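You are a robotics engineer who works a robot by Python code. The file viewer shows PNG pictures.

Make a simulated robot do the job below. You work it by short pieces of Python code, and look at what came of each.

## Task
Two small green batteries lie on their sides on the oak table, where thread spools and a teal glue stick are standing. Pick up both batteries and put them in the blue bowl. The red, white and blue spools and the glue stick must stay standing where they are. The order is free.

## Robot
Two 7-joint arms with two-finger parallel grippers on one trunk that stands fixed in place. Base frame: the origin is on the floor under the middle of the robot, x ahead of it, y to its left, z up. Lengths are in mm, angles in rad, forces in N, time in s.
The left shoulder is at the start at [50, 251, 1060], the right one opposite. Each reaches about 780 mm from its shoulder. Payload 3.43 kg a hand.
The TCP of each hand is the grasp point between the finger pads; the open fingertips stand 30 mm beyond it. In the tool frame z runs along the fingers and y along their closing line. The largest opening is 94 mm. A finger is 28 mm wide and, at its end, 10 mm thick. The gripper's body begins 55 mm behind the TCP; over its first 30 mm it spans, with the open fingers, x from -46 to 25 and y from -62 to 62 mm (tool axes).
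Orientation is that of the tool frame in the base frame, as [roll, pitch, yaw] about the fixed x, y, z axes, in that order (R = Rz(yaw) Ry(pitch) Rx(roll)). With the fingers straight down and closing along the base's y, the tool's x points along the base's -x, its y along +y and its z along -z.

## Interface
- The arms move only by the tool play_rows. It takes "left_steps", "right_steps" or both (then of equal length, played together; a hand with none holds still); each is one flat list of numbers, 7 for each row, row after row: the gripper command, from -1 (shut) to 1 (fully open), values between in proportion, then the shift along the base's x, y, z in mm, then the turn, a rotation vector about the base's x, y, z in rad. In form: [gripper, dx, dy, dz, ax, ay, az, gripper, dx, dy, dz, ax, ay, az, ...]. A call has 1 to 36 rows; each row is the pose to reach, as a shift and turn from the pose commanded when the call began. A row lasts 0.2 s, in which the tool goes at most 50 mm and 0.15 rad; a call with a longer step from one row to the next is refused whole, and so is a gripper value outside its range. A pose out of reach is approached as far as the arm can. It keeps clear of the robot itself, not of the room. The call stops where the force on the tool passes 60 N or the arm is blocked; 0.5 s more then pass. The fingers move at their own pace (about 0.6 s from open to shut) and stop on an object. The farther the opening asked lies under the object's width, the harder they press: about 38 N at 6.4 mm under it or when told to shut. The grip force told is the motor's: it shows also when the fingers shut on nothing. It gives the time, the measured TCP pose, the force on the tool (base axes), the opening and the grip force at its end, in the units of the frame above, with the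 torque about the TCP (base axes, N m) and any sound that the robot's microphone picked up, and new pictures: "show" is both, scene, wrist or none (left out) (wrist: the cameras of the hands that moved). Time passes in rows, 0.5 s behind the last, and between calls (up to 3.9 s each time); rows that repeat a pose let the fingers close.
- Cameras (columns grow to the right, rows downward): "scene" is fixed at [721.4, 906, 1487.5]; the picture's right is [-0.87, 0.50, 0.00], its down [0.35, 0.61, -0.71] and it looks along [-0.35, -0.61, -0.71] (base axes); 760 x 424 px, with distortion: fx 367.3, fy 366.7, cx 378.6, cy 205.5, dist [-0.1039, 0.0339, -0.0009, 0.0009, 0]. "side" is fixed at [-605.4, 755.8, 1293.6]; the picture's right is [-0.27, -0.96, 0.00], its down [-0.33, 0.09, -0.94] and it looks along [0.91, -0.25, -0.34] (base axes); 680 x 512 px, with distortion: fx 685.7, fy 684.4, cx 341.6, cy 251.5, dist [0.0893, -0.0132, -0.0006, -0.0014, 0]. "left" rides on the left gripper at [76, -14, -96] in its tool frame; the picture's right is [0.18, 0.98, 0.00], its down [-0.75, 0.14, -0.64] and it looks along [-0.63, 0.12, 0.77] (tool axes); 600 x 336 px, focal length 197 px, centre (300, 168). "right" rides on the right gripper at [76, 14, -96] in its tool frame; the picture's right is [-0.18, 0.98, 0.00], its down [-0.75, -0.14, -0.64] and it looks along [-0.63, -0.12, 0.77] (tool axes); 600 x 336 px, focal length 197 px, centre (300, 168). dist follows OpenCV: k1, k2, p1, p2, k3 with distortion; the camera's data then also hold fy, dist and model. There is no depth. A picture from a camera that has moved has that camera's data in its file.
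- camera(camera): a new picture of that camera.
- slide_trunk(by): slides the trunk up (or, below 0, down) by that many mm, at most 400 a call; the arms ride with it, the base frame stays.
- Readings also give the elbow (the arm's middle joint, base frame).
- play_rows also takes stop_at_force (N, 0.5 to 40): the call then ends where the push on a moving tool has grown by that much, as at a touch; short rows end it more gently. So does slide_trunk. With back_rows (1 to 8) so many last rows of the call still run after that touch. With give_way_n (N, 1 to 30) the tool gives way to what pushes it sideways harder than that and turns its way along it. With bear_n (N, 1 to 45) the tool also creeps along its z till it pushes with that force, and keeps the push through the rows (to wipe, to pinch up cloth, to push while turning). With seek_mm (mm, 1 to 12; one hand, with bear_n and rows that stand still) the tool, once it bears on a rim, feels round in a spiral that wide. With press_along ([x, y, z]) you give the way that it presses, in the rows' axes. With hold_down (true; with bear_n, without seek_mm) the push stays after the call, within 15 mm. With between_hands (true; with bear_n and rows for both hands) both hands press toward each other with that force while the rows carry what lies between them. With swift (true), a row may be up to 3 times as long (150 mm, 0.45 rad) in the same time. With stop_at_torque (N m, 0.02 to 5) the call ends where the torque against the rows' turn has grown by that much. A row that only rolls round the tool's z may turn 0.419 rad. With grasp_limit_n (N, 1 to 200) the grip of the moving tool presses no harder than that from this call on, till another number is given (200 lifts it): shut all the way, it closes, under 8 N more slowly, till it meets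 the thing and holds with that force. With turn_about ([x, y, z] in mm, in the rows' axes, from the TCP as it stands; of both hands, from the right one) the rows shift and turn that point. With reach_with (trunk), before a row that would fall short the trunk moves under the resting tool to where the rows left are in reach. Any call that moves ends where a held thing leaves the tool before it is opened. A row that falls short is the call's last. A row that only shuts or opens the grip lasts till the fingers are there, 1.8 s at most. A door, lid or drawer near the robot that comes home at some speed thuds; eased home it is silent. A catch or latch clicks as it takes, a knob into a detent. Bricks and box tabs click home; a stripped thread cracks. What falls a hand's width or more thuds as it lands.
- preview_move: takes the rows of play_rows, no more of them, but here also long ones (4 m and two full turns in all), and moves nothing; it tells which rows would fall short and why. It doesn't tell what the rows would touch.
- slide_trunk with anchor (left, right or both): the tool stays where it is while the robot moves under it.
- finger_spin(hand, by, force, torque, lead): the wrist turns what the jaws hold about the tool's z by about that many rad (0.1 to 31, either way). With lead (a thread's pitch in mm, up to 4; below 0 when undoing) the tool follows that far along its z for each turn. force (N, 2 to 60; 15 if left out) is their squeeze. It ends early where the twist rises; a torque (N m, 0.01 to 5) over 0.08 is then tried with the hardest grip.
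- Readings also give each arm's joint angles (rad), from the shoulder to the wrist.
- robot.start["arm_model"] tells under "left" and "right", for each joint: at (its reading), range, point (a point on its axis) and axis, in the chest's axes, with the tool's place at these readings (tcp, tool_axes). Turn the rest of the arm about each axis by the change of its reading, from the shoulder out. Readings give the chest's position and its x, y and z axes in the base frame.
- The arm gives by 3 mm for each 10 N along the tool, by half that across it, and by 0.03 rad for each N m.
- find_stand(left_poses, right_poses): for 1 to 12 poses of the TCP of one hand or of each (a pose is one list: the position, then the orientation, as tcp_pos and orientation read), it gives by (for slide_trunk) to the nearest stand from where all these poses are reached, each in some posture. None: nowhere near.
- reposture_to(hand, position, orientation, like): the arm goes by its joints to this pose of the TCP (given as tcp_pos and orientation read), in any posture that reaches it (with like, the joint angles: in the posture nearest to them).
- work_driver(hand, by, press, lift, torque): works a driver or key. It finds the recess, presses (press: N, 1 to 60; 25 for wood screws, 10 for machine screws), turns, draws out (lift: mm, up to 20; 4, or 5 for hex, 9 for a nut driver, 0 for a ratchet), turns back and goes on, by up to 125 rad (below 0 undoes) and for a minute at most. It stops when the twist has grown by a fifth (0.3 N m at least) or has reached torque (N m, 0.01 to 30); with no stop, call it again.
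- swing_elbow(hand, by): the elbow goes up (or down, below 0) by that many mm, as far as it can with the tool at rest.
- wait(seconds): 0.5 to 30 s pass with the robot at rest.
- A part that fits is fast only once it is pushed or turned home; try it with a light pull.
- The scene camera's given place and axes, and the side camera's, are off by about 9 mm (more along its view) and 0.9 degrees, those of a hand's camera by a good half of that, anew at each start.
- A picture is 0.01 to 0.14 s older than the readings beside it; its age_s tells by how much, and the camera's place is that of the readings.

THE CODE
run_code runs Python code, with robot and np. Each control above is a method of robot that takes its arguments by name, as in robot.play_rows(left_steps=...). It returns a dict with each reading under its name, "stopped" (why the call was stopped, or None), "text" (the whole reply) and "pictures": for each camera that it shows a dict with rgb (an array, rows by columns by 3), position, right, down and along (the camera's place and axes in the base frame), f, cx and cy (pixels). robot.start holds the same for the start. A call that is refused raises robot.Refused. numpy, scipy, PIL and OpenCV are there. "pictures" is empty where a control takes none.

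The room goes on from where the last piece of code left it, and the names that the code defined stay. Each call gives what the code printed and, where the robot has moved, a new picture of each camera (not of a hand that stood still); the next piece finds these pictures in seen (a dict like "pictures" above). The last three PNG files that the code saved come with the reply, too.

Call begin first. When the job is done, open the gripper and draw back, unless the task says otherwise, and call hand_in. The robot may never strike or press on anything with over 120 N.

Request:
begin()

```text
The code runs in /workdir/runs/start0.
time: 0.0
left_tcp_pos: [250.3, 383.0, 1040.5]
left_orientation: [3.14, 0.001, 3.141]
left_wrist_force: [-0.6, -0.1, -0.7]
left_ft_torque: [0.01, 0.01, 0.02]
left_finger_gap: 94.1
left_gripper_force: 0.0
left_joint angles: [0.524, 2.07, -0.08, 2.225, 2.211, -1.663, 0.531]
left_elbow: [-4.4, 511.9, 1192.0]
right_tcp_pos: [278.0, 15.4, 1098.4]
right_orientation: [3.141, 0.001, 3.141]
right_wrist_force: [-0.8, -0.8, 0.3]
right_ft_torque: [0.0, 0.0, -0.02]
right_finger_gap: 94.1
right_gripper_force: 0.0
right_joint angles: [1.984, 0.063, -1.176, 1.686, -1.086, 1.904, -1.353]
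right_elbow: [321.1, -250.9, 1184.0]
trunk travel left (down, up): [-275.0, 157.0]
chest position: [0.1, -0.1, 1059.4]
chest axes: [[1.0, 0.0, 0.0], [0.0, 1.0, 0.0], [0.0, 0.0, 1.0]]
at 0 s; pictures: scene, right, left, side
```

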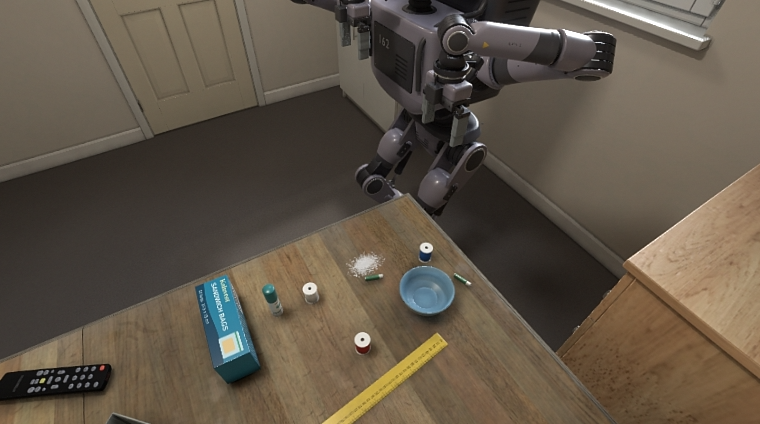

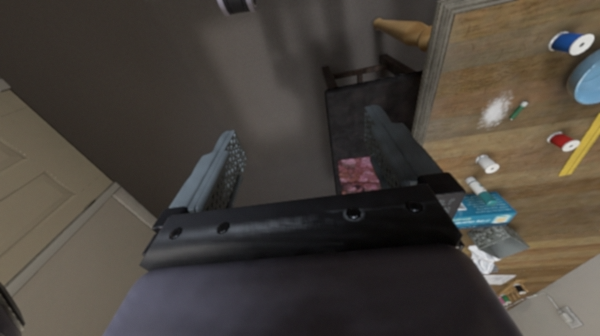

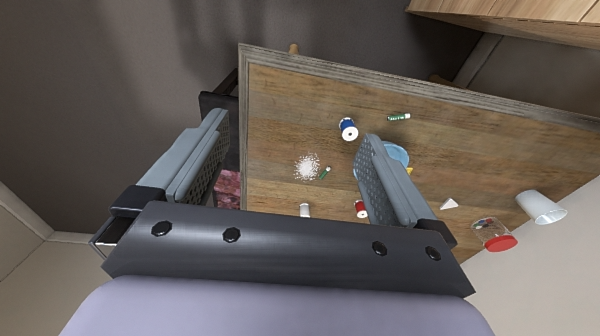

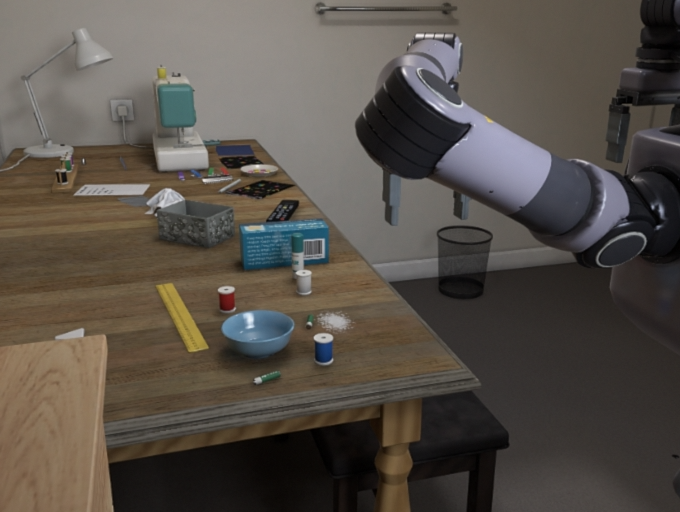

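```python
import cv2
from PIL import Image
S=robot.start
print(S.keys())
for k,v in S['pictures'].items():
    print(k,{a:(b if a!='rgb' else b.shape) for a,b in v.items()})
print(S['arm_model'])
def crop(pic,x0,y0,x1,y1,s,name):
    im=pic['rgb'][y0:y1,x0:x1]
    im=cv2.resize(np.ascontiguousarray(im).astype(np.uint8),None,fx=s,fy=s,interpolation=cv2.INTER_CUBIC)
    Image.fromarray(im).save(name)
P=S['pictures']
crop(P['scene'],240,180,520,380,4,'a.png')
crop(P['side'],180,210,490,420,4,'b.png')
crop(P['left'],220,30,480,230,4,'c.png')
```

```text
dict_keys(['stopped', 'text', 'time', 'left_tcp_pos', 'left_orientation', 'left_wrist_force', 'left_ft_torque', 'left_finger_gap', 'left_gripper_force', 'left_joint angles', 'left_elbow', 'right_tcp_pos', 'right_orientation', 'right_wrist_force', 'right_ft_torque', 'right_finger_gap', 'right_gripper_force', 'right_joint angles', 'right_elbow', 'trunk travel left (down, up)', 'chest position', 'chest axes', 'pictures', 'arm_model'])
scene {'position': array([ 721.4,  906. , 1487.5]), 'right': array([-0.8669,  0.4985,  0.    ]), 'down': array([ 0.3525,  0.613 , -0.7071]), 'along': array([-0.3525, -0.6129, -0.7071]), 'f': 367.3, 'cx': 378.6, 'cy': 205.5, 'fy': 366.7, 'dist': array([-0.1039,  0.0339, -0.0009,  0.0009,  0.    ]), 'model': 'radial', 'age_s': 0.043, 'rgb': (424, 760, 3)}
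right {'position': array([ 203.1,   30. , 1196.2]), 'right': array([ 1.841e-01,  9.829e-01, -9.000e-04]), 'down': array([ 0.7532, -0.1404,  0.6426]), 'along': array([ 0.6315, -0.119 , -0.7662]), 'f': 197.1, 'cx': 300.0, 'cy': 168.0, 'age_s': 0.038, 'rgb': (336, 600, 3)}
left {'position': array([ 172.5,  368.4, 1135.9]), 'right': array([-1.849e-01,  9.827e-01, -1.000e-04]), 'down': array([0.7531, 0.1417, 0.6424]), 'along': array([ 0.6313,  0.1187, -0.7664]), 'f': 197.1, 'cx': 300.0, 'cy': 168.0, 'age_s': 0.049, 'rgb': (336, 600, 3)}
side {'position': array([-605.4,  755.8, 1293.6]), 'right': array([-0.2657, -0.9641,  0.    ]), 'down': array([-0.3269,  0.0901, -0.9408]), 'along': array([ 0.9069, -0.25  , -0.3391]), 'f': 685.7, 'cx': 341.6, 'cy': 251.5, 'fy': 684.4, 'dist': array([ 0.0893, -0.0132, -0.0006, -0.0014,  0.    ]), 'model': 'radial', 'age_s': 0.025, 'rgb': (512, 680, 3)}
{'left': {'at': [0.5229, 2.07031, -0.08116, 2.22582, 2.21133, -1.664, 0.53023], 'range': [[-1.15192, 2.96706], [-0.40143, 2.56563], [-2.56563, 2.56563], [0.03491, 2.51327], [-2.86234, 2.86234], [-2.00713, 2.00713], [-3.00197, 3.00197]], 'point': [[50.0, 186.7, 0.0], [50.0, 251.1, 0.0], [28.6, 329.5, 37.1], [-3.2, 513.2, 132.2], [83.1, 481.1, 152.7], [251.3, 382.4, 170.9], [251.2, 382.4, 115.9]], 'axis': [[0.0, -1.0, 0.0], [0.8664, 0.0, 0.4993], [0.2392, -0.8778, -0.415], [0.3667, 0.4774, -0.7985], [-0.8587, 0.504, -0.093], [-0.5062, -0.8624, 0.0002], [0.0002, 0.0002, 1.0]], 'slides': [False, False, False, False, False, False, False], 'tcp': [251.2, 382.4, -19.1], 'tool_axes': [[-1.0, 0.0006, 0.0002], [0.0006, 1.0, -0.0002], [-0.0002, -0.0002, -1.0]]}, 'right': {'at': [1.98374, 0.06318, -1.17565, 1.68529, -1.08559, 1.90485, -1.35193], 'range': [[-1.15192, 2.96706], [-0.40143, 2.56563], [-2.56563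, 2.56563], [0.03491, 2.51327], [-2.86234, 2.86234], [-2.00713, 2.00713], [-3.00197, 3.00197]], 'point': [[50.0, -186.7, 0.0], [50.0, -251.1, 0.0], [131.6, -256.8, 35.8], [320.0, -251.5, 126.7], [319.1, -165.7, 165.7], [279.0, 15.0, 229.9], [279.0, 15.0, 174.9]], 'axis': [[0.0, -1.0, 0.0], [0.4013, 0.0, -0.916], [0.9141, -0.0631, 0.4005], [-0.3926, -0.3842, 0.8356], [-0.2048, 0.9223, 0.3278], [-0.9762, -0.2167, -0.0002], [0.0002, 0.0, -1.0]], 'slides': [False, False, False, False, False, False, False], 'tcp': [279.0, 15.0, 39.9], 'tool_axes': [[-1.0, 0.0005, -0.0002], [0.0005, 1.0, 0.0], [0.0002, 0.0, -1.0]]}}
at 0 s; pictures: a.png, b.png, c.png
```

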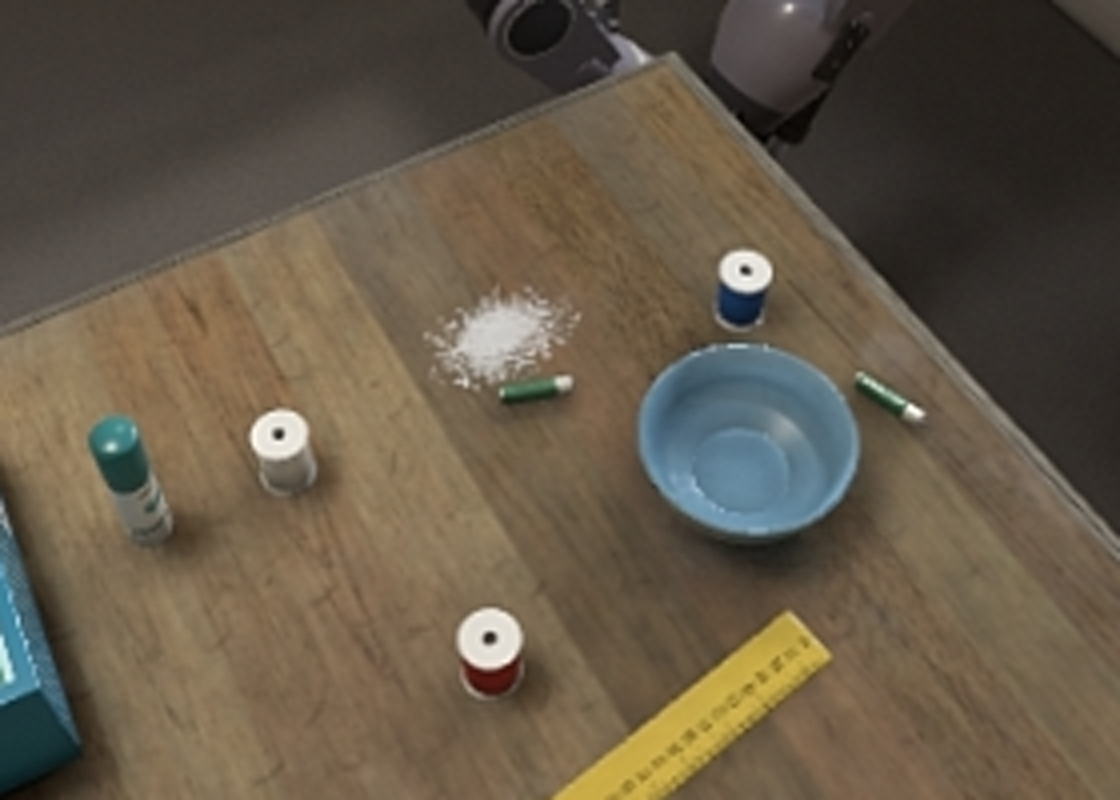

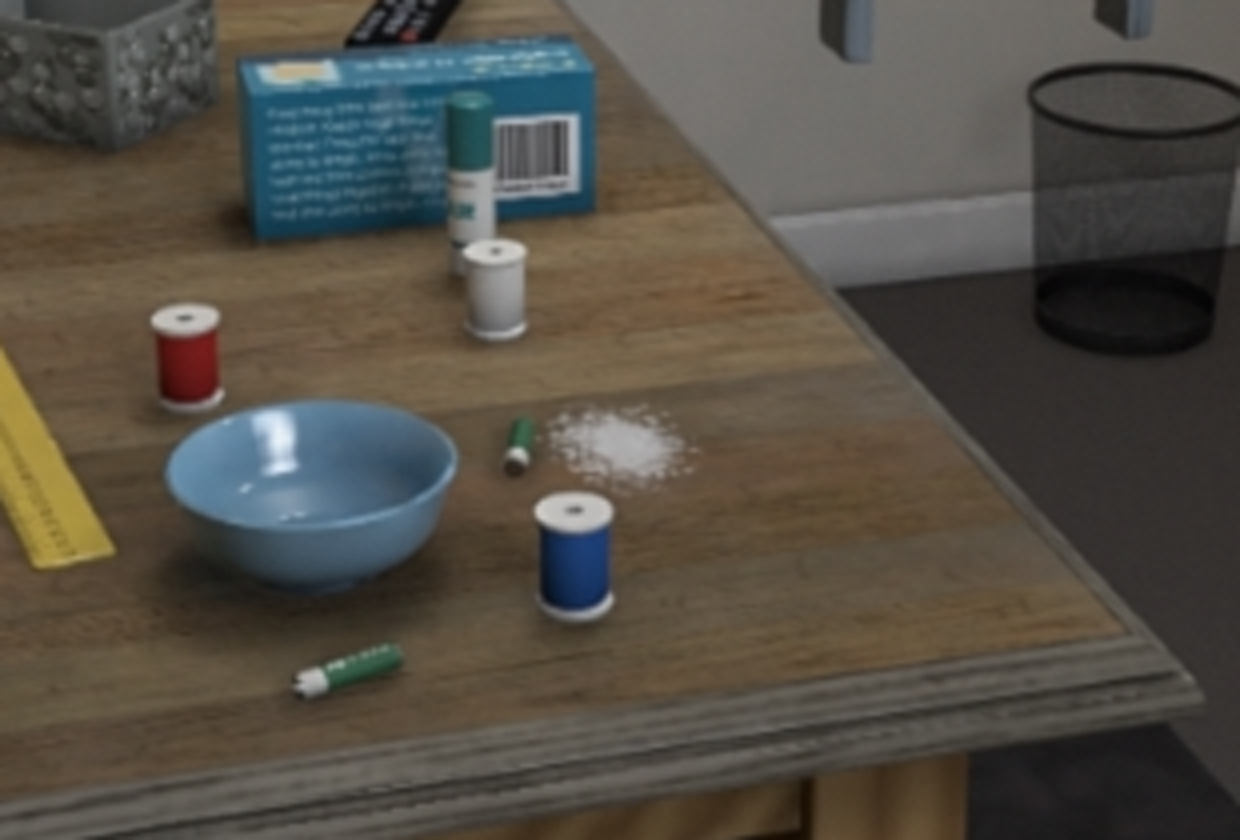

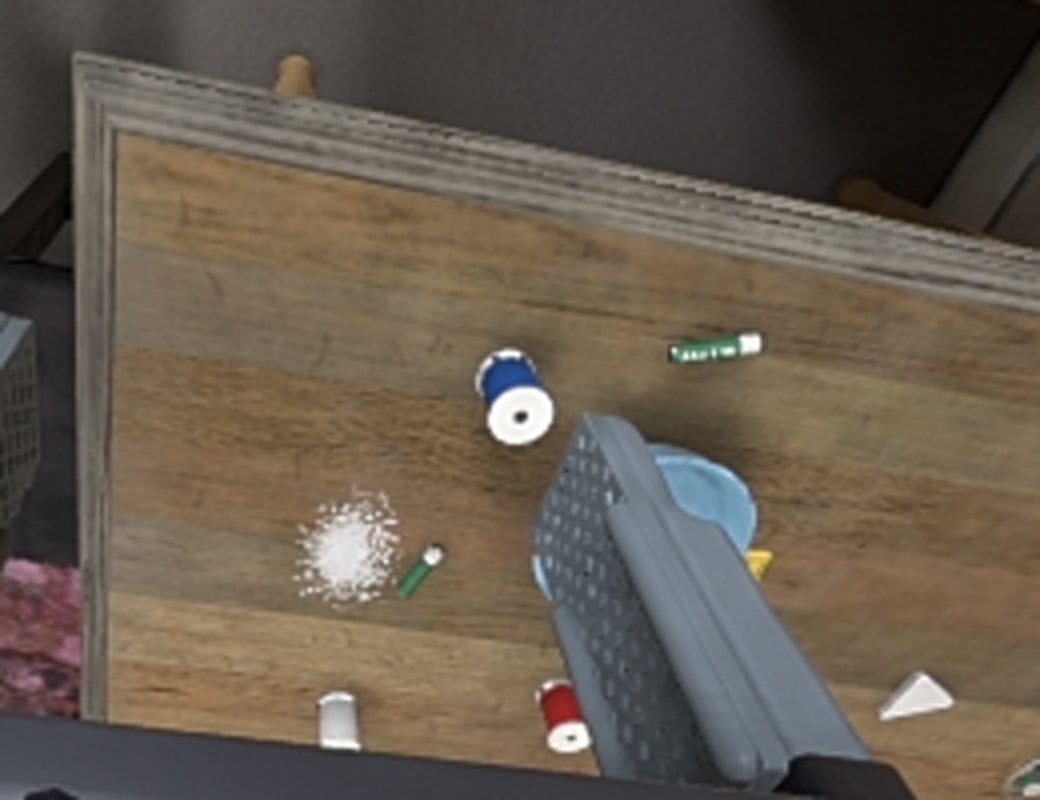

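```python
from scipy.spatial.transform import Rotation as Rot
def ray(pic,u,v):
    fy=pic.get('fy',pic['f'])
    if 'dist' in pic:
        K=np.array([[pic['f'],0,pic['cx']],[0,fy,pic['cy']],[0,0,1.]])
        x,y=cv2.undistortPoints(np.array([[[u,v]]],float),K,np.array(pic['dist'],float))[0,0]
    else:
        x,y=(u-pic['cx'])/pic['f'],(v-pic['cy'])/fy
    d=np.array(pic['right'])*x+np.array(pic['down'])*y+np.array(pic['along'])
    return np.array(pic['position'],float),d/np.linalg.norm(d)
def proj(pic,p):
    d=np.array(p,float)-pic['position']
    c=np.array([d@pic['right'],d@pic['down'],d@pic['along']])
    K=np.array([[pic['f'],0,pic['cx']],[0,pic.get('fy',pic['f']),pic['cy']],[0,0,1.]])
    return cv2.projectPoints(c[None],np.zeros(3),np.zeros(3),K,np.array(pic.get('dist',np.zeros(5)),float))[0][0,0]
def tri(rays):
    A=np.zeros((3,3));b=np.zeros(3)
    for o,d in rays:
        M=np.eye(3)-np.outer(d,d);A+=M;b+=M@o
    p=np.linalg.solve(A,b)
    return p,[round(float(np.linalg.norm(np.cross(p-o,d))),1) for o,d in rays]
def onz(pic,u,v,z):
    o,d=ray(pic,u,v);return o+d*(z-o[2])/d[2]
off={'scene':(240,180),'side':(180,210),'left':(220,30)}
pts={'blue':{'scene':(745,270),'side':(574,510),'left':(520,416)},
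'white':{'scene':(279,434),'side':(494,251)},
'red':{'scene':(489,638),'side':(185,318),'left':(571,738)},
'Aw':{'scene':(570,383),'side':(516,466),'left':(436,550)},
'Ag':{'scene':(501,395),'side':(523,422),'left':(402,595)},
'Bw':{'scene':(922,417),'side':(297,686),'left':(760,343)},
'Bg':{'scene':(858,378),'side':(402,655),'left':(668,353)},
'glue':{'scene':(114,438),'side':(471,100)},
'bowl':{'scene':(749,440),'side':(312,465)},
'salt':{'scene':(502,336),'side':(620,444),'left':(348,550)},
}
np.set_printoptions(precision=1,suppress=True)
for n,d in pts.items():
    print(n,*tri([ray(P[c],off[c][0]+u/4-0.5,off[c][1]+v/4-0.5) for c,(u,v) in d.items()]))
```

```text
blue [352.1 504.6 796.8] [16.2, 18.3, 5.7]
white [637.3 478.2 802.5] [17.6, 17.6]
red [592.3 630.8 794.8] [16.4, 19.0, 5.5]
Aw [470.5 500.9 760.4] [16.4, 19.4, 6.1]
Ag [510.1 489.  762.3] [16.1, 19.0, 6.1]
Bw [305.7 623.4 761.2] [16.2, 18.4, 4.3]
Bg [320.5 581.3 759.6] [15.3, 17.9, 4.9]
glue [716.8 473.3 855.4] [16.3, 16.3]
bowl [418.8 603.1 800.7] [15.6, 15.6]
salt [486.9 448.5 755.9] [16.3, 19.5, 7.8]
at 0 s; pictures: none, as the robot has not moved
```

```python
print('cab corner',*tri([ray(P['scene'],625,263),ray(P['side'],106,336)]))
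last=dict(S)
def Rof(o): return Rot.from_euler('xyz',o)
def Rdown(yaw): return Rot.from_euler('z',yaw)*Rot.from_matrix(np.diag([-1.,1,-1]))
cmd={'p':np.array(S['left_tcp_pos'],float),'R':Rof(S['left_orientation']),'g':1.0}
def rows_to(p,R=None,g=None,step=30,astep=0.1,hold=1):
    R=cmd['R'] if R is None else R
    g=cmd['g'] if g is None else g
    d=np.array(p,float)-cmd['p']; rv=(R*cmd['R'].inv()).as_rotvec()
    n=int(max(1,np.ceil(np.linalg.norm(d)/step),np.ceil(np.linalg.norm(rv)/astep)))
    rows=[]
    for i in list(range(1,n+1))+[n]*hold:
        rows+= [float(g)]+[float(x) for x in d*i/n]+[float(x) for x in rv*i/n]
    return rows,R,g
def go(p,R=None,g=None,step=30,astep=0.1,hold=1,**kw):
    global last
    rows,R,g=rows_to(p,R,g,step,astep,hold)
    r=robot.play_rows(left_steps=rows,**kw)
    last=r
    cmd['g']=g
    if r['stopped']:
        cmd['p']=np.array(r['left_tcp_pos'],float);cmd['R']=Rof(r['left_orientation'])
    else:
        cmd['p']=np.array(p,float);cmd['R']=R
    print('stop',r['stopped'],'pos',r['left_tcp_pos'],'ori',r['left_orientation'],'F',r['left_wrist_force'],'gap',r['left_finger_gap'],'gf',r['left_gripper_force'],'elbow',r['left_elbow'])
    return r
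for p,yaw in [([340,540,950],0),([313,602,790],0.33),([490,495,790],-0.29),([419,603,820],0)]:
    rows,_,_=rows_to(p,Rdown(yaw),hold=0)
    print(p,robot.preview_move(left_steps=rows)['text'])
```

```text
cab corner [128.5 811.3 947. ] [12.0, 12.0]
[340, 540, 950] every row is in reach
[313, 602, 790] every row is in reach
[490, 495, 790] every row is in reach
[419, 603, 820] every row is in reach
at 0 s; pictures: scene, side
```

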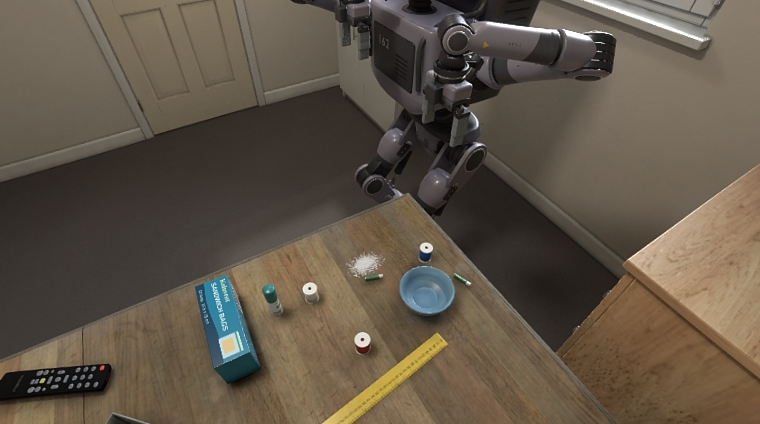

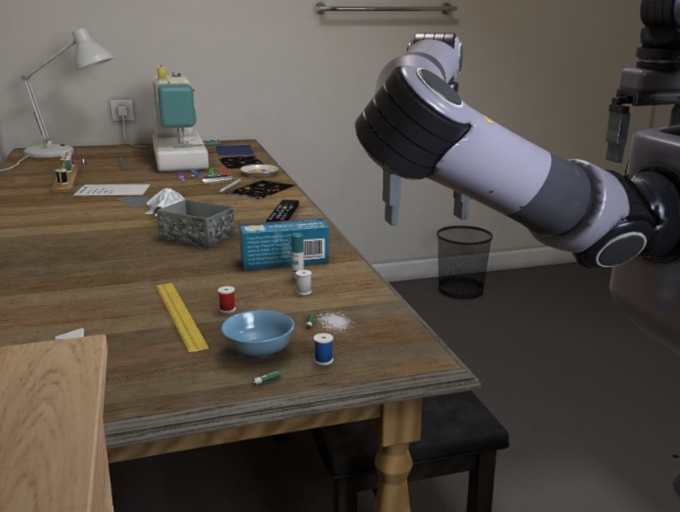

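```python
views=[P['left']]
views[0]['tcp']=np.array(S['left_tcp_pos']);views[0]['ori']=S['left_orientation']
def snap(r=None):
    c=robot.camera(camera='left')
    pic=c['pictures']['left']
    pic['tcp']=np.array(c.get('left_tcp_pos',last['left_tcp_pos']));pic['ori']=c.get('left_orientation',last['left_orientation'])
    views.append(pic);return pic
go([340,520,930],Rdown(0),hold=3)
v=snap(); crop(v,0,0,600,336,2,'a.png')
go([470,520,900],Rdown(0),hold=3)
v=snap(); crop(v,0,0,600,336,2,'b.png')
```

```text
stop None pos [340.0, 520.3, 928.4] ori [3.14, 0.001, 3.14] F [-0.2, 1.1, 0.7] gap 94.1 gf 0.1 elbow [52.1, 545.3, 1112.4]
stop stopped in row 1 (right hand): the arm was blocked (arm near the robot's body); the commanded pose is now the measured one pos [340.1, 520.1, 928.7] ori [3.14, 0.001, 3.141] F [-0.5, 0.1, -0.9] gap 94.1 gf 0.1 elbow [51.6, 545.3, 1112.1]
at 3 s; pictures: scene, left, side, a.png, b.png
```

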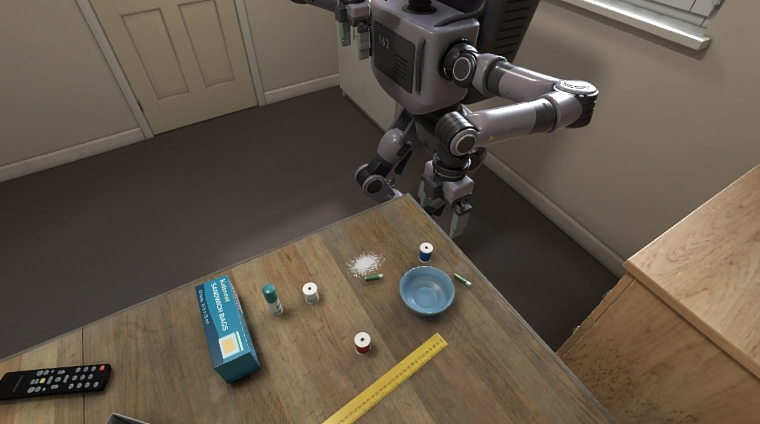

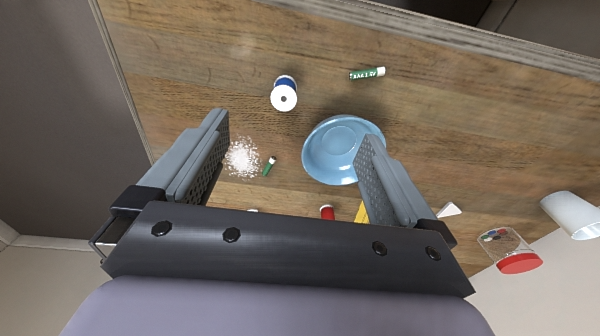

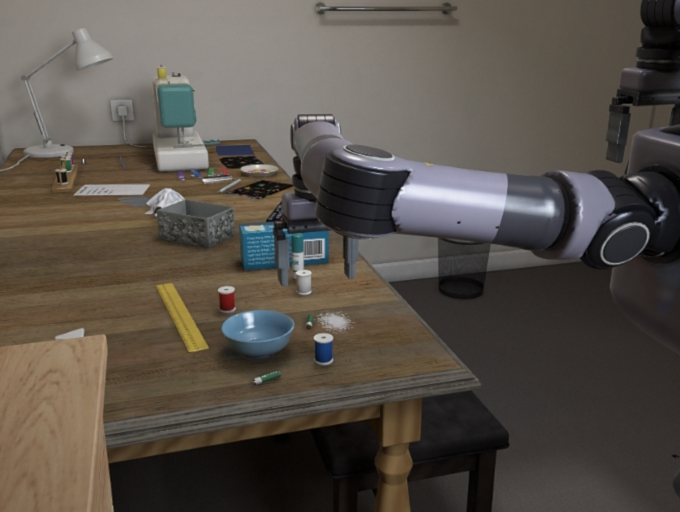

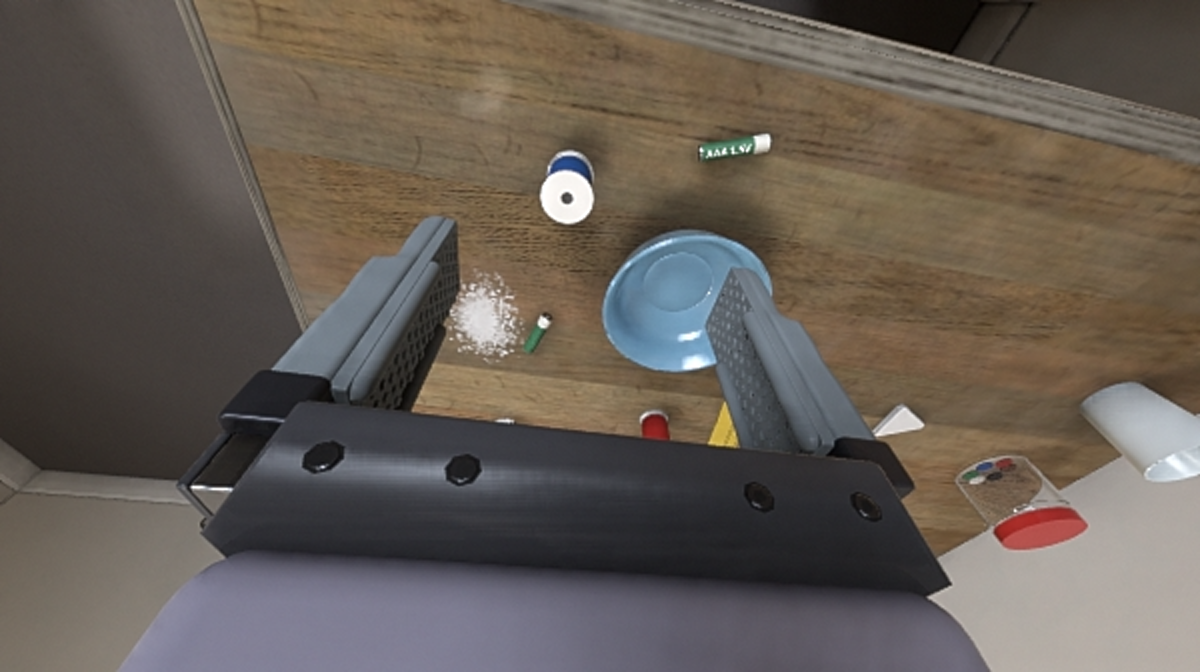

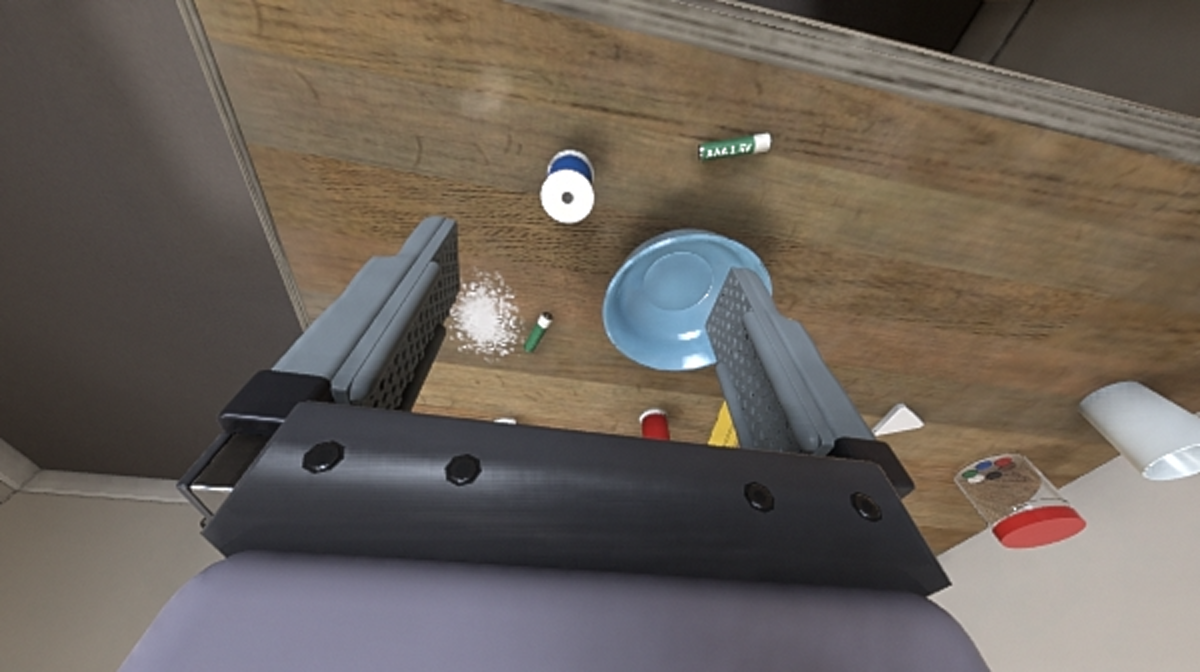

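```python
print(last['text'])
for d in [(40,-60,0),(60,-150,0),(80,-250,-20)]:
    rows=[]
    n=int(np.ceil(np.linalg.norm(d)/25))
    for i in range(1,n+1): rows+=[1.0]+[float(x*i/n) for x in d]+[0,0,0]
    print(d,robot.preview_move(right_steps=rows)['text'])
```

```text
time: 2.8
left_tcp_pos: [340.1, 520.1, 928.7]
left_orientation: [3.14, 0.001, 3.141]
left_wrist_force: [-0.5, 0.1, -0.9]
left_ft_torque: [0.03, 0.01, 0.01]
left_finger_gap: 94.1
left_gripper_force: 0.1
left_joint angles: [0.325, 1.759, -0.283, 1.777, 1.756, -1.58, 0.15]
left_elbow: [51.6, 545.3, 1112.1]
right_tcp_pos: [278.2, 15.4, 1098.3]
right_orientation: [3.141, 0.001, 3.141]
right_wrist_force: [0.2, 0.7, -0.4]
right_ft_torque: [-0.01, -0.01, 0.0]
right_finger_gap: 94.1
right_gripper_force: 0.1
right_joint angles: [1.984, 0.063, -1.176, 1.686, -1.086, 1.904, -1.353]
right_elbow: [320.2, -249.2, 1187.4]
left joints allow a turn about the tool's z of: [3.142, -3.316]
trunk travel left (down, up): [-275.0, 157.0]
chest position: [0.4, -0.0, 1059.4]
chest axes: [[1.0, 0.0, -0.0003], [0.0, 1.0, -0.0001], [0.0003, 0.0001, 1.0]]
stops so far: 1
stopped in row 1 (right hand): the arm was blocked (arm near the robot's body); the commanded pose is now the measured one
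(40, -60, 0) every row is in reach
(60, -150, 0) every row is in reach
(80, -250, -20) every row is in reach
at 3 s; pictures: scene, side
```

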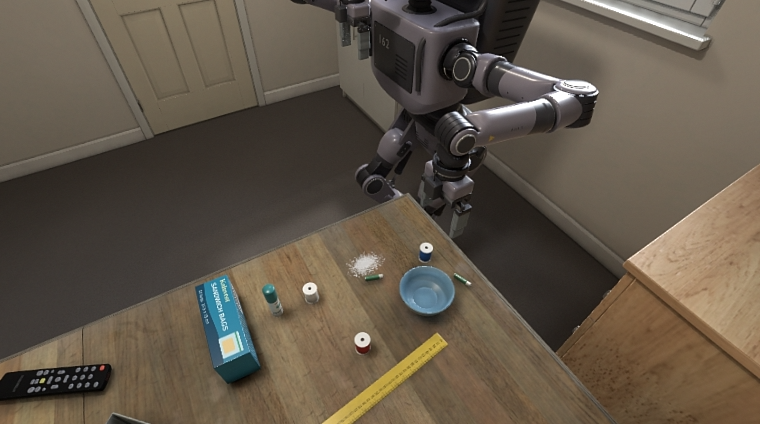

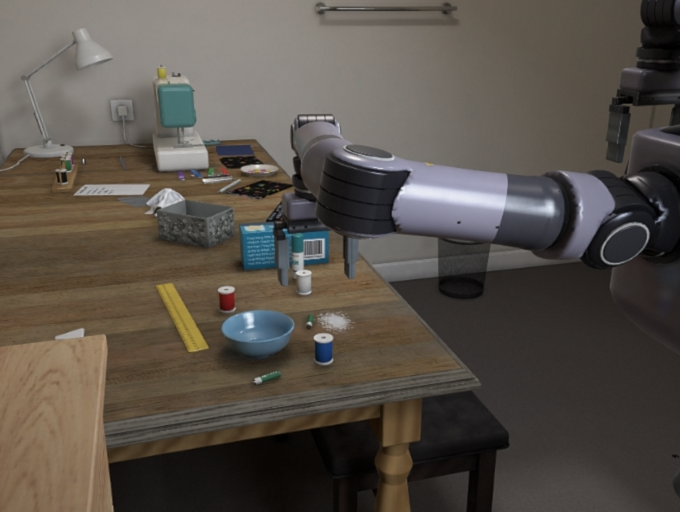

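```python
d=(80,-150,0);n=8;rows=[]
for i in list(range(1,n+1))+[n]: rows+=[1.0]+[float(x*i/n) for x in d]+[0,0,0]
r=robot.play_rows(right_steps=rows);print(r['text'])
if not r['stopped']:
    go([470,520,900],Rdown(0),hold=3)
    v=snap(); crop(v,0,0,600,336,2,'b.png')
```

```text
time: 4.9
left_tcp_pos: [340.0, 520.2, 928.6]
left_orientation: [3.14, 0.001, 3.141]
left_wrist_force: [0.1, -0.3, 0.2]
left_ft_torque: [0.03, 0.02, 0.0]
left_finger_gap: 94.1
left_gripper_force: 0.0
left_joint angles: [0.323, 1.759, -0.279, 1.777, 1.756, -1.581, 0.15]
left_elbow: [51.6, 545.3, 1112.1]
right_tcp_pos: [360.8, -134.7, 1099.9]
right_orientation: [3.139, 0.001, 3.141]
right_wrist_force: [-0.9, 0.2, 1.1]
right_ft_torque: [0.01, -0.01, -0.01]
right_finger_gap: 94.1
right_gripper_force: 0.0
right_joint angles: [2.183, 0.565, -1.538, 1.761, -0.981, 1.81, -1.864]
right_elbow: [263.7, -396.4, 1210.0]
right joints allow a turn about the tool's z of: [5.411, -1.222]
trunk travel left (down, up): [-275.0, 157.0]
chest position: [-0.4, 0.3, 1060.0]
chest axes: [[1.0, 0.0, -0.0001], [0.0, 1.0, -0.0002], [0.0001, 0.0002, 1.0]]
stops so far: 1
stop None pos [470.4, 521.0, 901.9] ori [3.14, 0.001, 3.141] F [0.3, -0.4, -0.3] gap 94.1 gf 0.1 elbow [198.8, 502.7, 1002.6]
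at 7 s; pictures: scene, right, left, side, b.png
```

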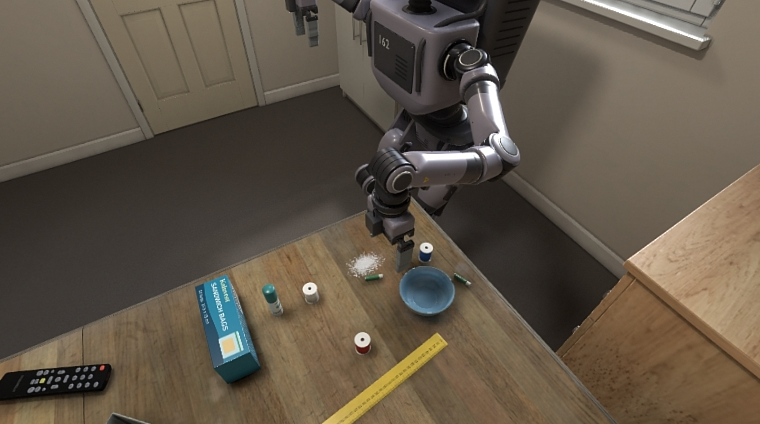

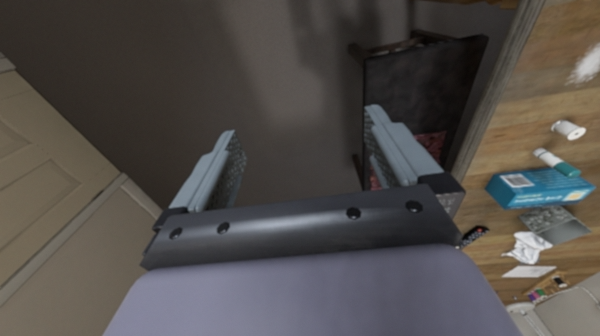

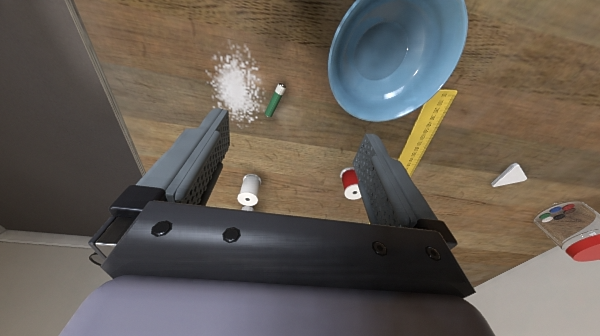

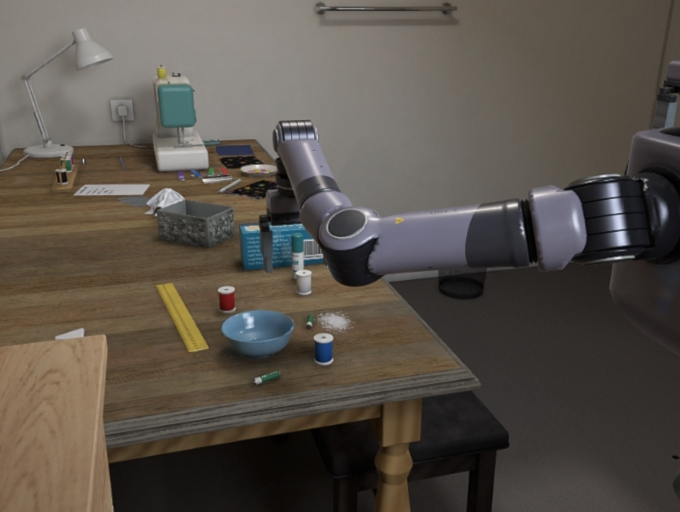

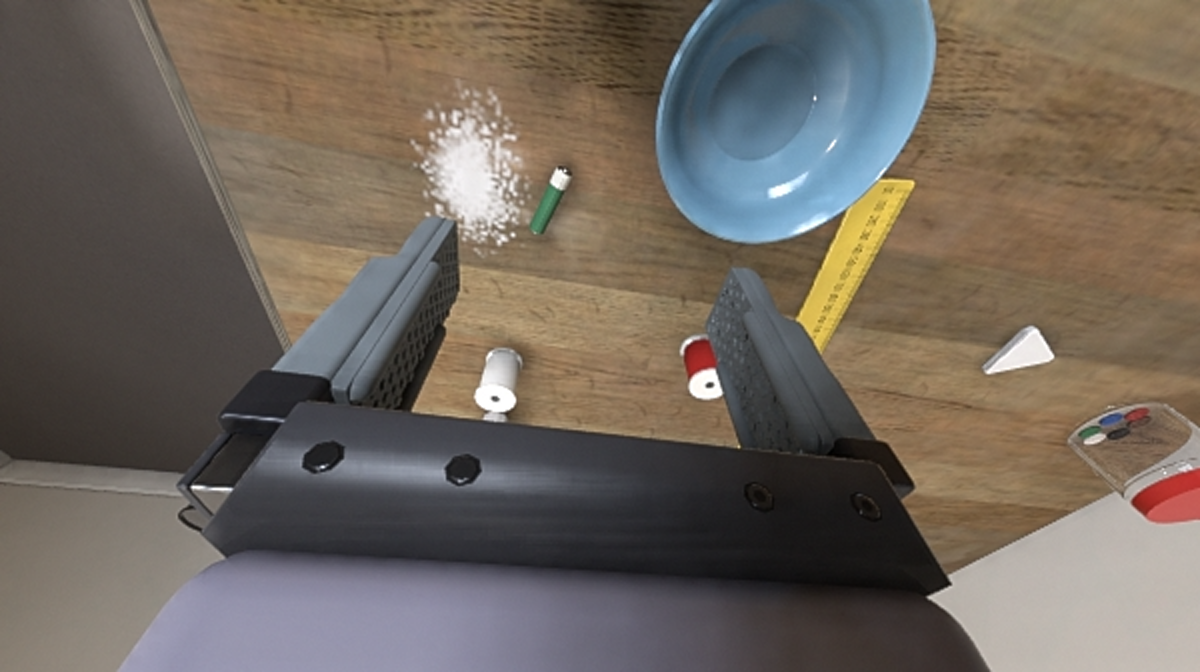

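```python
r=robot.swing_elbow(hand='left',by=100);print(r['stopped'],r['left_elbow'],r['left_tcp_pos']);last=r
go([490,495,870],Rdown(-0.29),hold=3)
v=snap(); crop(v,0,0,600,336,2,'a.png')
go([420,540,890],Rdown(-1.23),hold=3)
v=snap(); crop(v,0,0,600,336,2,'b.png')
go([313,602,870],Rdown(-1.23),hold=3)
v=snap(); crop(v,0,0,600,336,2,'c.png')
```

```text
None [182.2, 513.5, 1100.5] [471.1, 520.9, 902.2]
stop None pos [489.4, 495.3, 870.5] ori [3.141, -0.002, 2.854] F [-0.6, 0.2, -1.0] gap 94.1 gf 0.1 elbow [204.3, 505.7, 1095.8]
stop None pos [420.2, 538.2, 892.6] ori [3.138, -0.003, 1.913] F [-0.2, 0.0, -0.1] gap 94.1 gf 0.1 elbow [129.2, 537.0, 1083.3]
stop None pos [312.9, 602.0, 870.5] ori [3.139, -0.004, 1.914] F [0.7, 0.1, 0.5] gap 94.1 gf 0.0 elbow [30.5, 545.5, 1042.1]
at 15 s; pictures: scene, left, side, a.png, b.png, c.png
```

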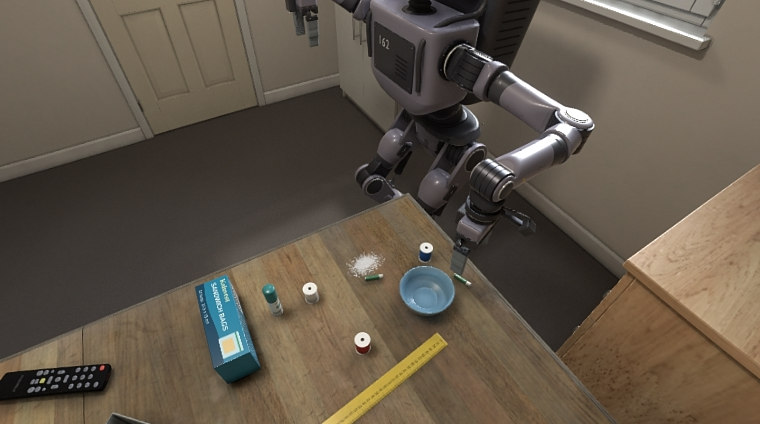

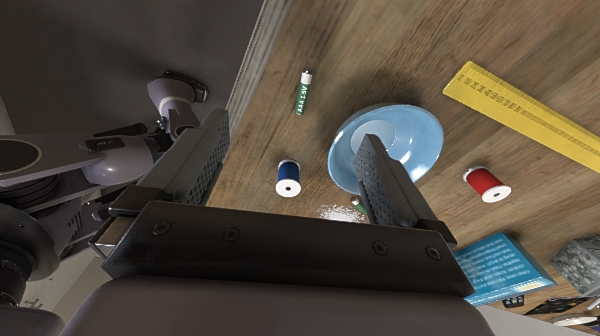

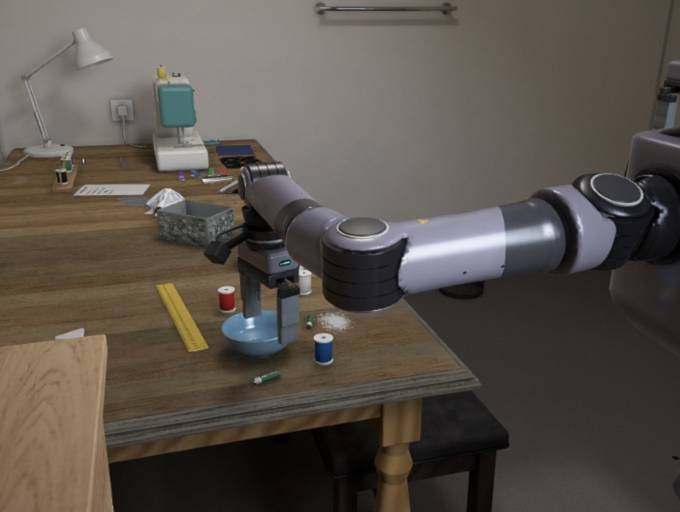

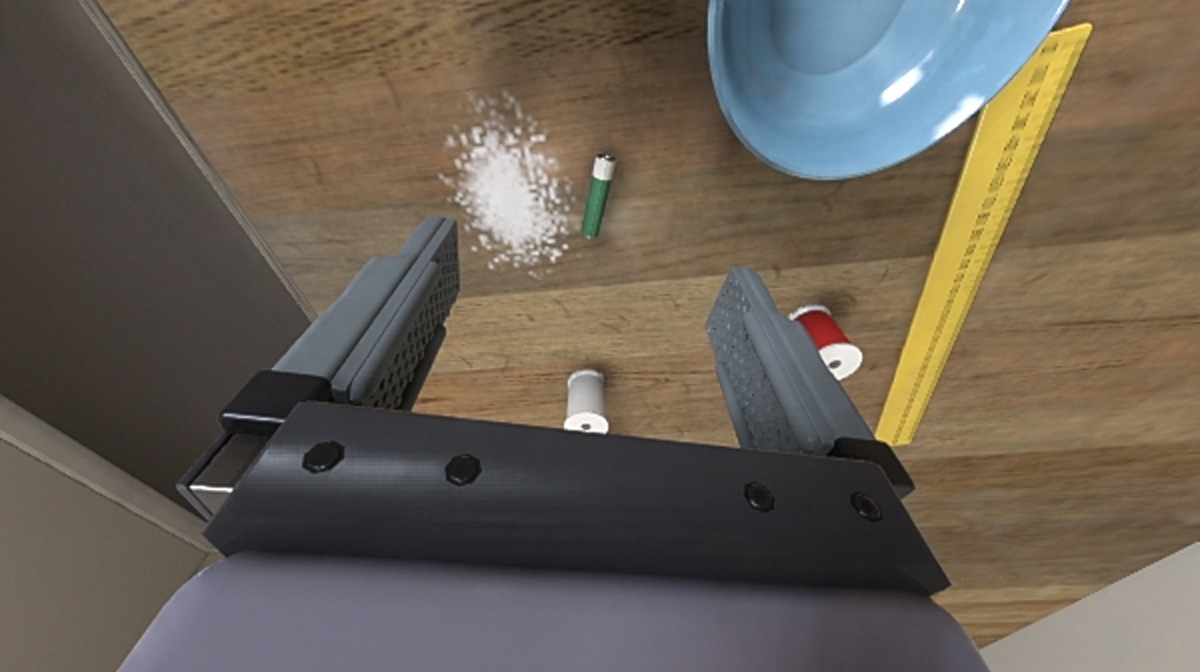

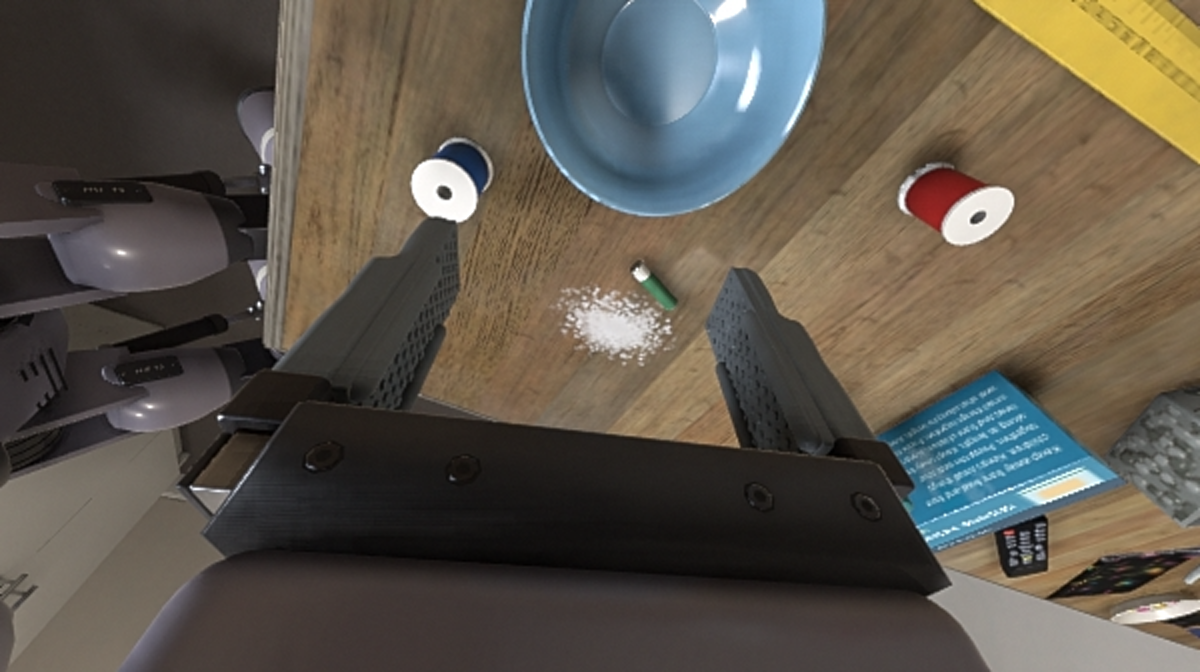

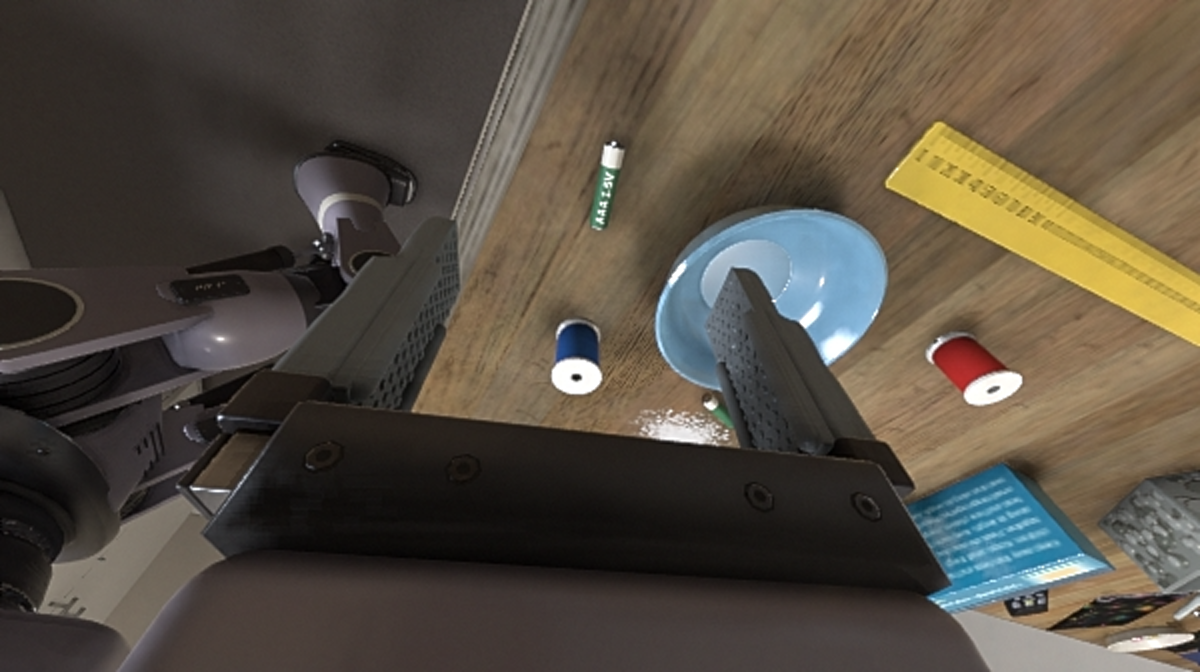

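```python
from scipy.optimize import least_squares
obs={'blue':{0:(700,268),2:(567.5,197.5),5:(444,192),6:(576.5,377)},
'red':{0:(725.5,429),3:(709,384.5),4:(834.5,364),5:(977.5,217),6:(995.5,388)},
'white':{3:(495.5,398),4:(586,427)},
'Atip':{2:(548,315),3:(564,170),4:(607,156.5),5:(638,263),6:(707,396)},
'Btip':{0:(821,231),2:(772,141),6:(615,143)},
'rul2':{6:(940,122),3:(914,181),4:(1091,25)}}
obs={k:{i:(u/2-0.5,v/2-0.5) for i,(u,v) in d.items()} for k,d in obs.items()}
def corr(pic,x):
    Rc=np.array([pic['right'],pic['down'],pic['along']]).T
    R2=Rc@Rot.from_rotvec(x[3:6]).as_matrix()
    q=dict(pic);q['position']=pic['position']+Rc@x[:3];q['right'],q['down'],q['along']=R2.T
    return q
def pj(pic,p):
    d=np.array(p)-pic['position'];z=d@pic['along']
    return np.array([pic['cx']+pic['f']*(d@pic['right'])/z,pic['cy']+pic['f']*(d@pic['down'])/z])
def ba(obs):
    names=list(obs)
    x0=np.concatenate([np.zeros(6)]+[tri([ray(views[i],*uv) for i,uv in obs[n].items()])[0] for n in names])
    def res(x):
        cv={i:corr(v,x) for i,v in enumerate(views)}
        out=list(x[:3]/4)+list(x[3:6]/0.008)
        for k,n in enumerate(names):
            for i,uv in obs[n].items(): out+=list((pj(cv[i],x[6+3*k:9+3*k])-uv)/0.6)
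        return np.array(out)
    s=least_squares(res,x0,loss='soft_l1',x_scale=np.r_[1,1,1,.003,.003,.003,np.ones(len(x0)-6)])
    print('rms',np.sqrt(np.mean(s.fun[6:]**2))*0.6,'off',s.x[:3],s.x[3:6]*1000)
    for k,n in enumerate(names): print(n,x0[6+3*k:9+3*k],'->',s.x[6+3*k:9+3*k])
    return s.x[:6]
X=ba(obs)
def totool(pic,p): return Rof(pic['ori']).inv().apply(np.array(p)-pic['tcp'])
for XX in (np.zeros(6),X):
    c=corr(views[4],XX)
    print('cam in tool',totool(c,c['position']))
    for uv in [(456,220),(459,292),(731,268),(706,325)]:
        o,d=ray(c,uv[0]/2-.5,uv[1]/2-.5); o=totool(c,o); d=Rof(c['ori']).inv().apply(d)
        print(uv,o+d*(30-o[2])/d[2])
crop(views[4],230,40,350,150,8,'a.png');crop(views[6],250,40,370,150,8,'b.png');crop(views[4],170,90,420,230,5,'c.png')
```

```text
rms 0.39317161283053326 off [2.8 1.4 1. ] [-6.3  3.9  4.7]
blue [350.1 503.9 789.6] -> [353.  507.4 794.3]
red [600.7 633.4 783.7] -> [596.6 632.9 792.8]
white [635.8 469.4 793.5] -> [623.3 475.3 806.8]
Atip [471.6 500.3 747.6] -> [471.9 504.4 755.2]
Btip [305.9 627.1 750. ] -> [308.1 628.3 759.4]
rul2 [439.  715.9 746.6] -> [440.9 714.8 753.8]
cam in tool [ 78.4 -14.2 -96.2]
(456, 220) [ 15.7 -51.7  30. ]
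(459, 292) [-13.5 -52.   30. ]
(731, 268) [15.3 45.8 30. ]
(706, 325) [-11.5  46.2  30. ]
cam in tool [ 77.2 -11.2 -96.2]
(456, 220) [ 13.9 -47.9  30. ]
(459, 292) [-15.5 -48.3  30. ]
(731, 268) [13.  50.1 30. ]
(706, 325) [-14.1  50.5  30. ]
at 15 s; pictures: a.png, b.png, c.png
```

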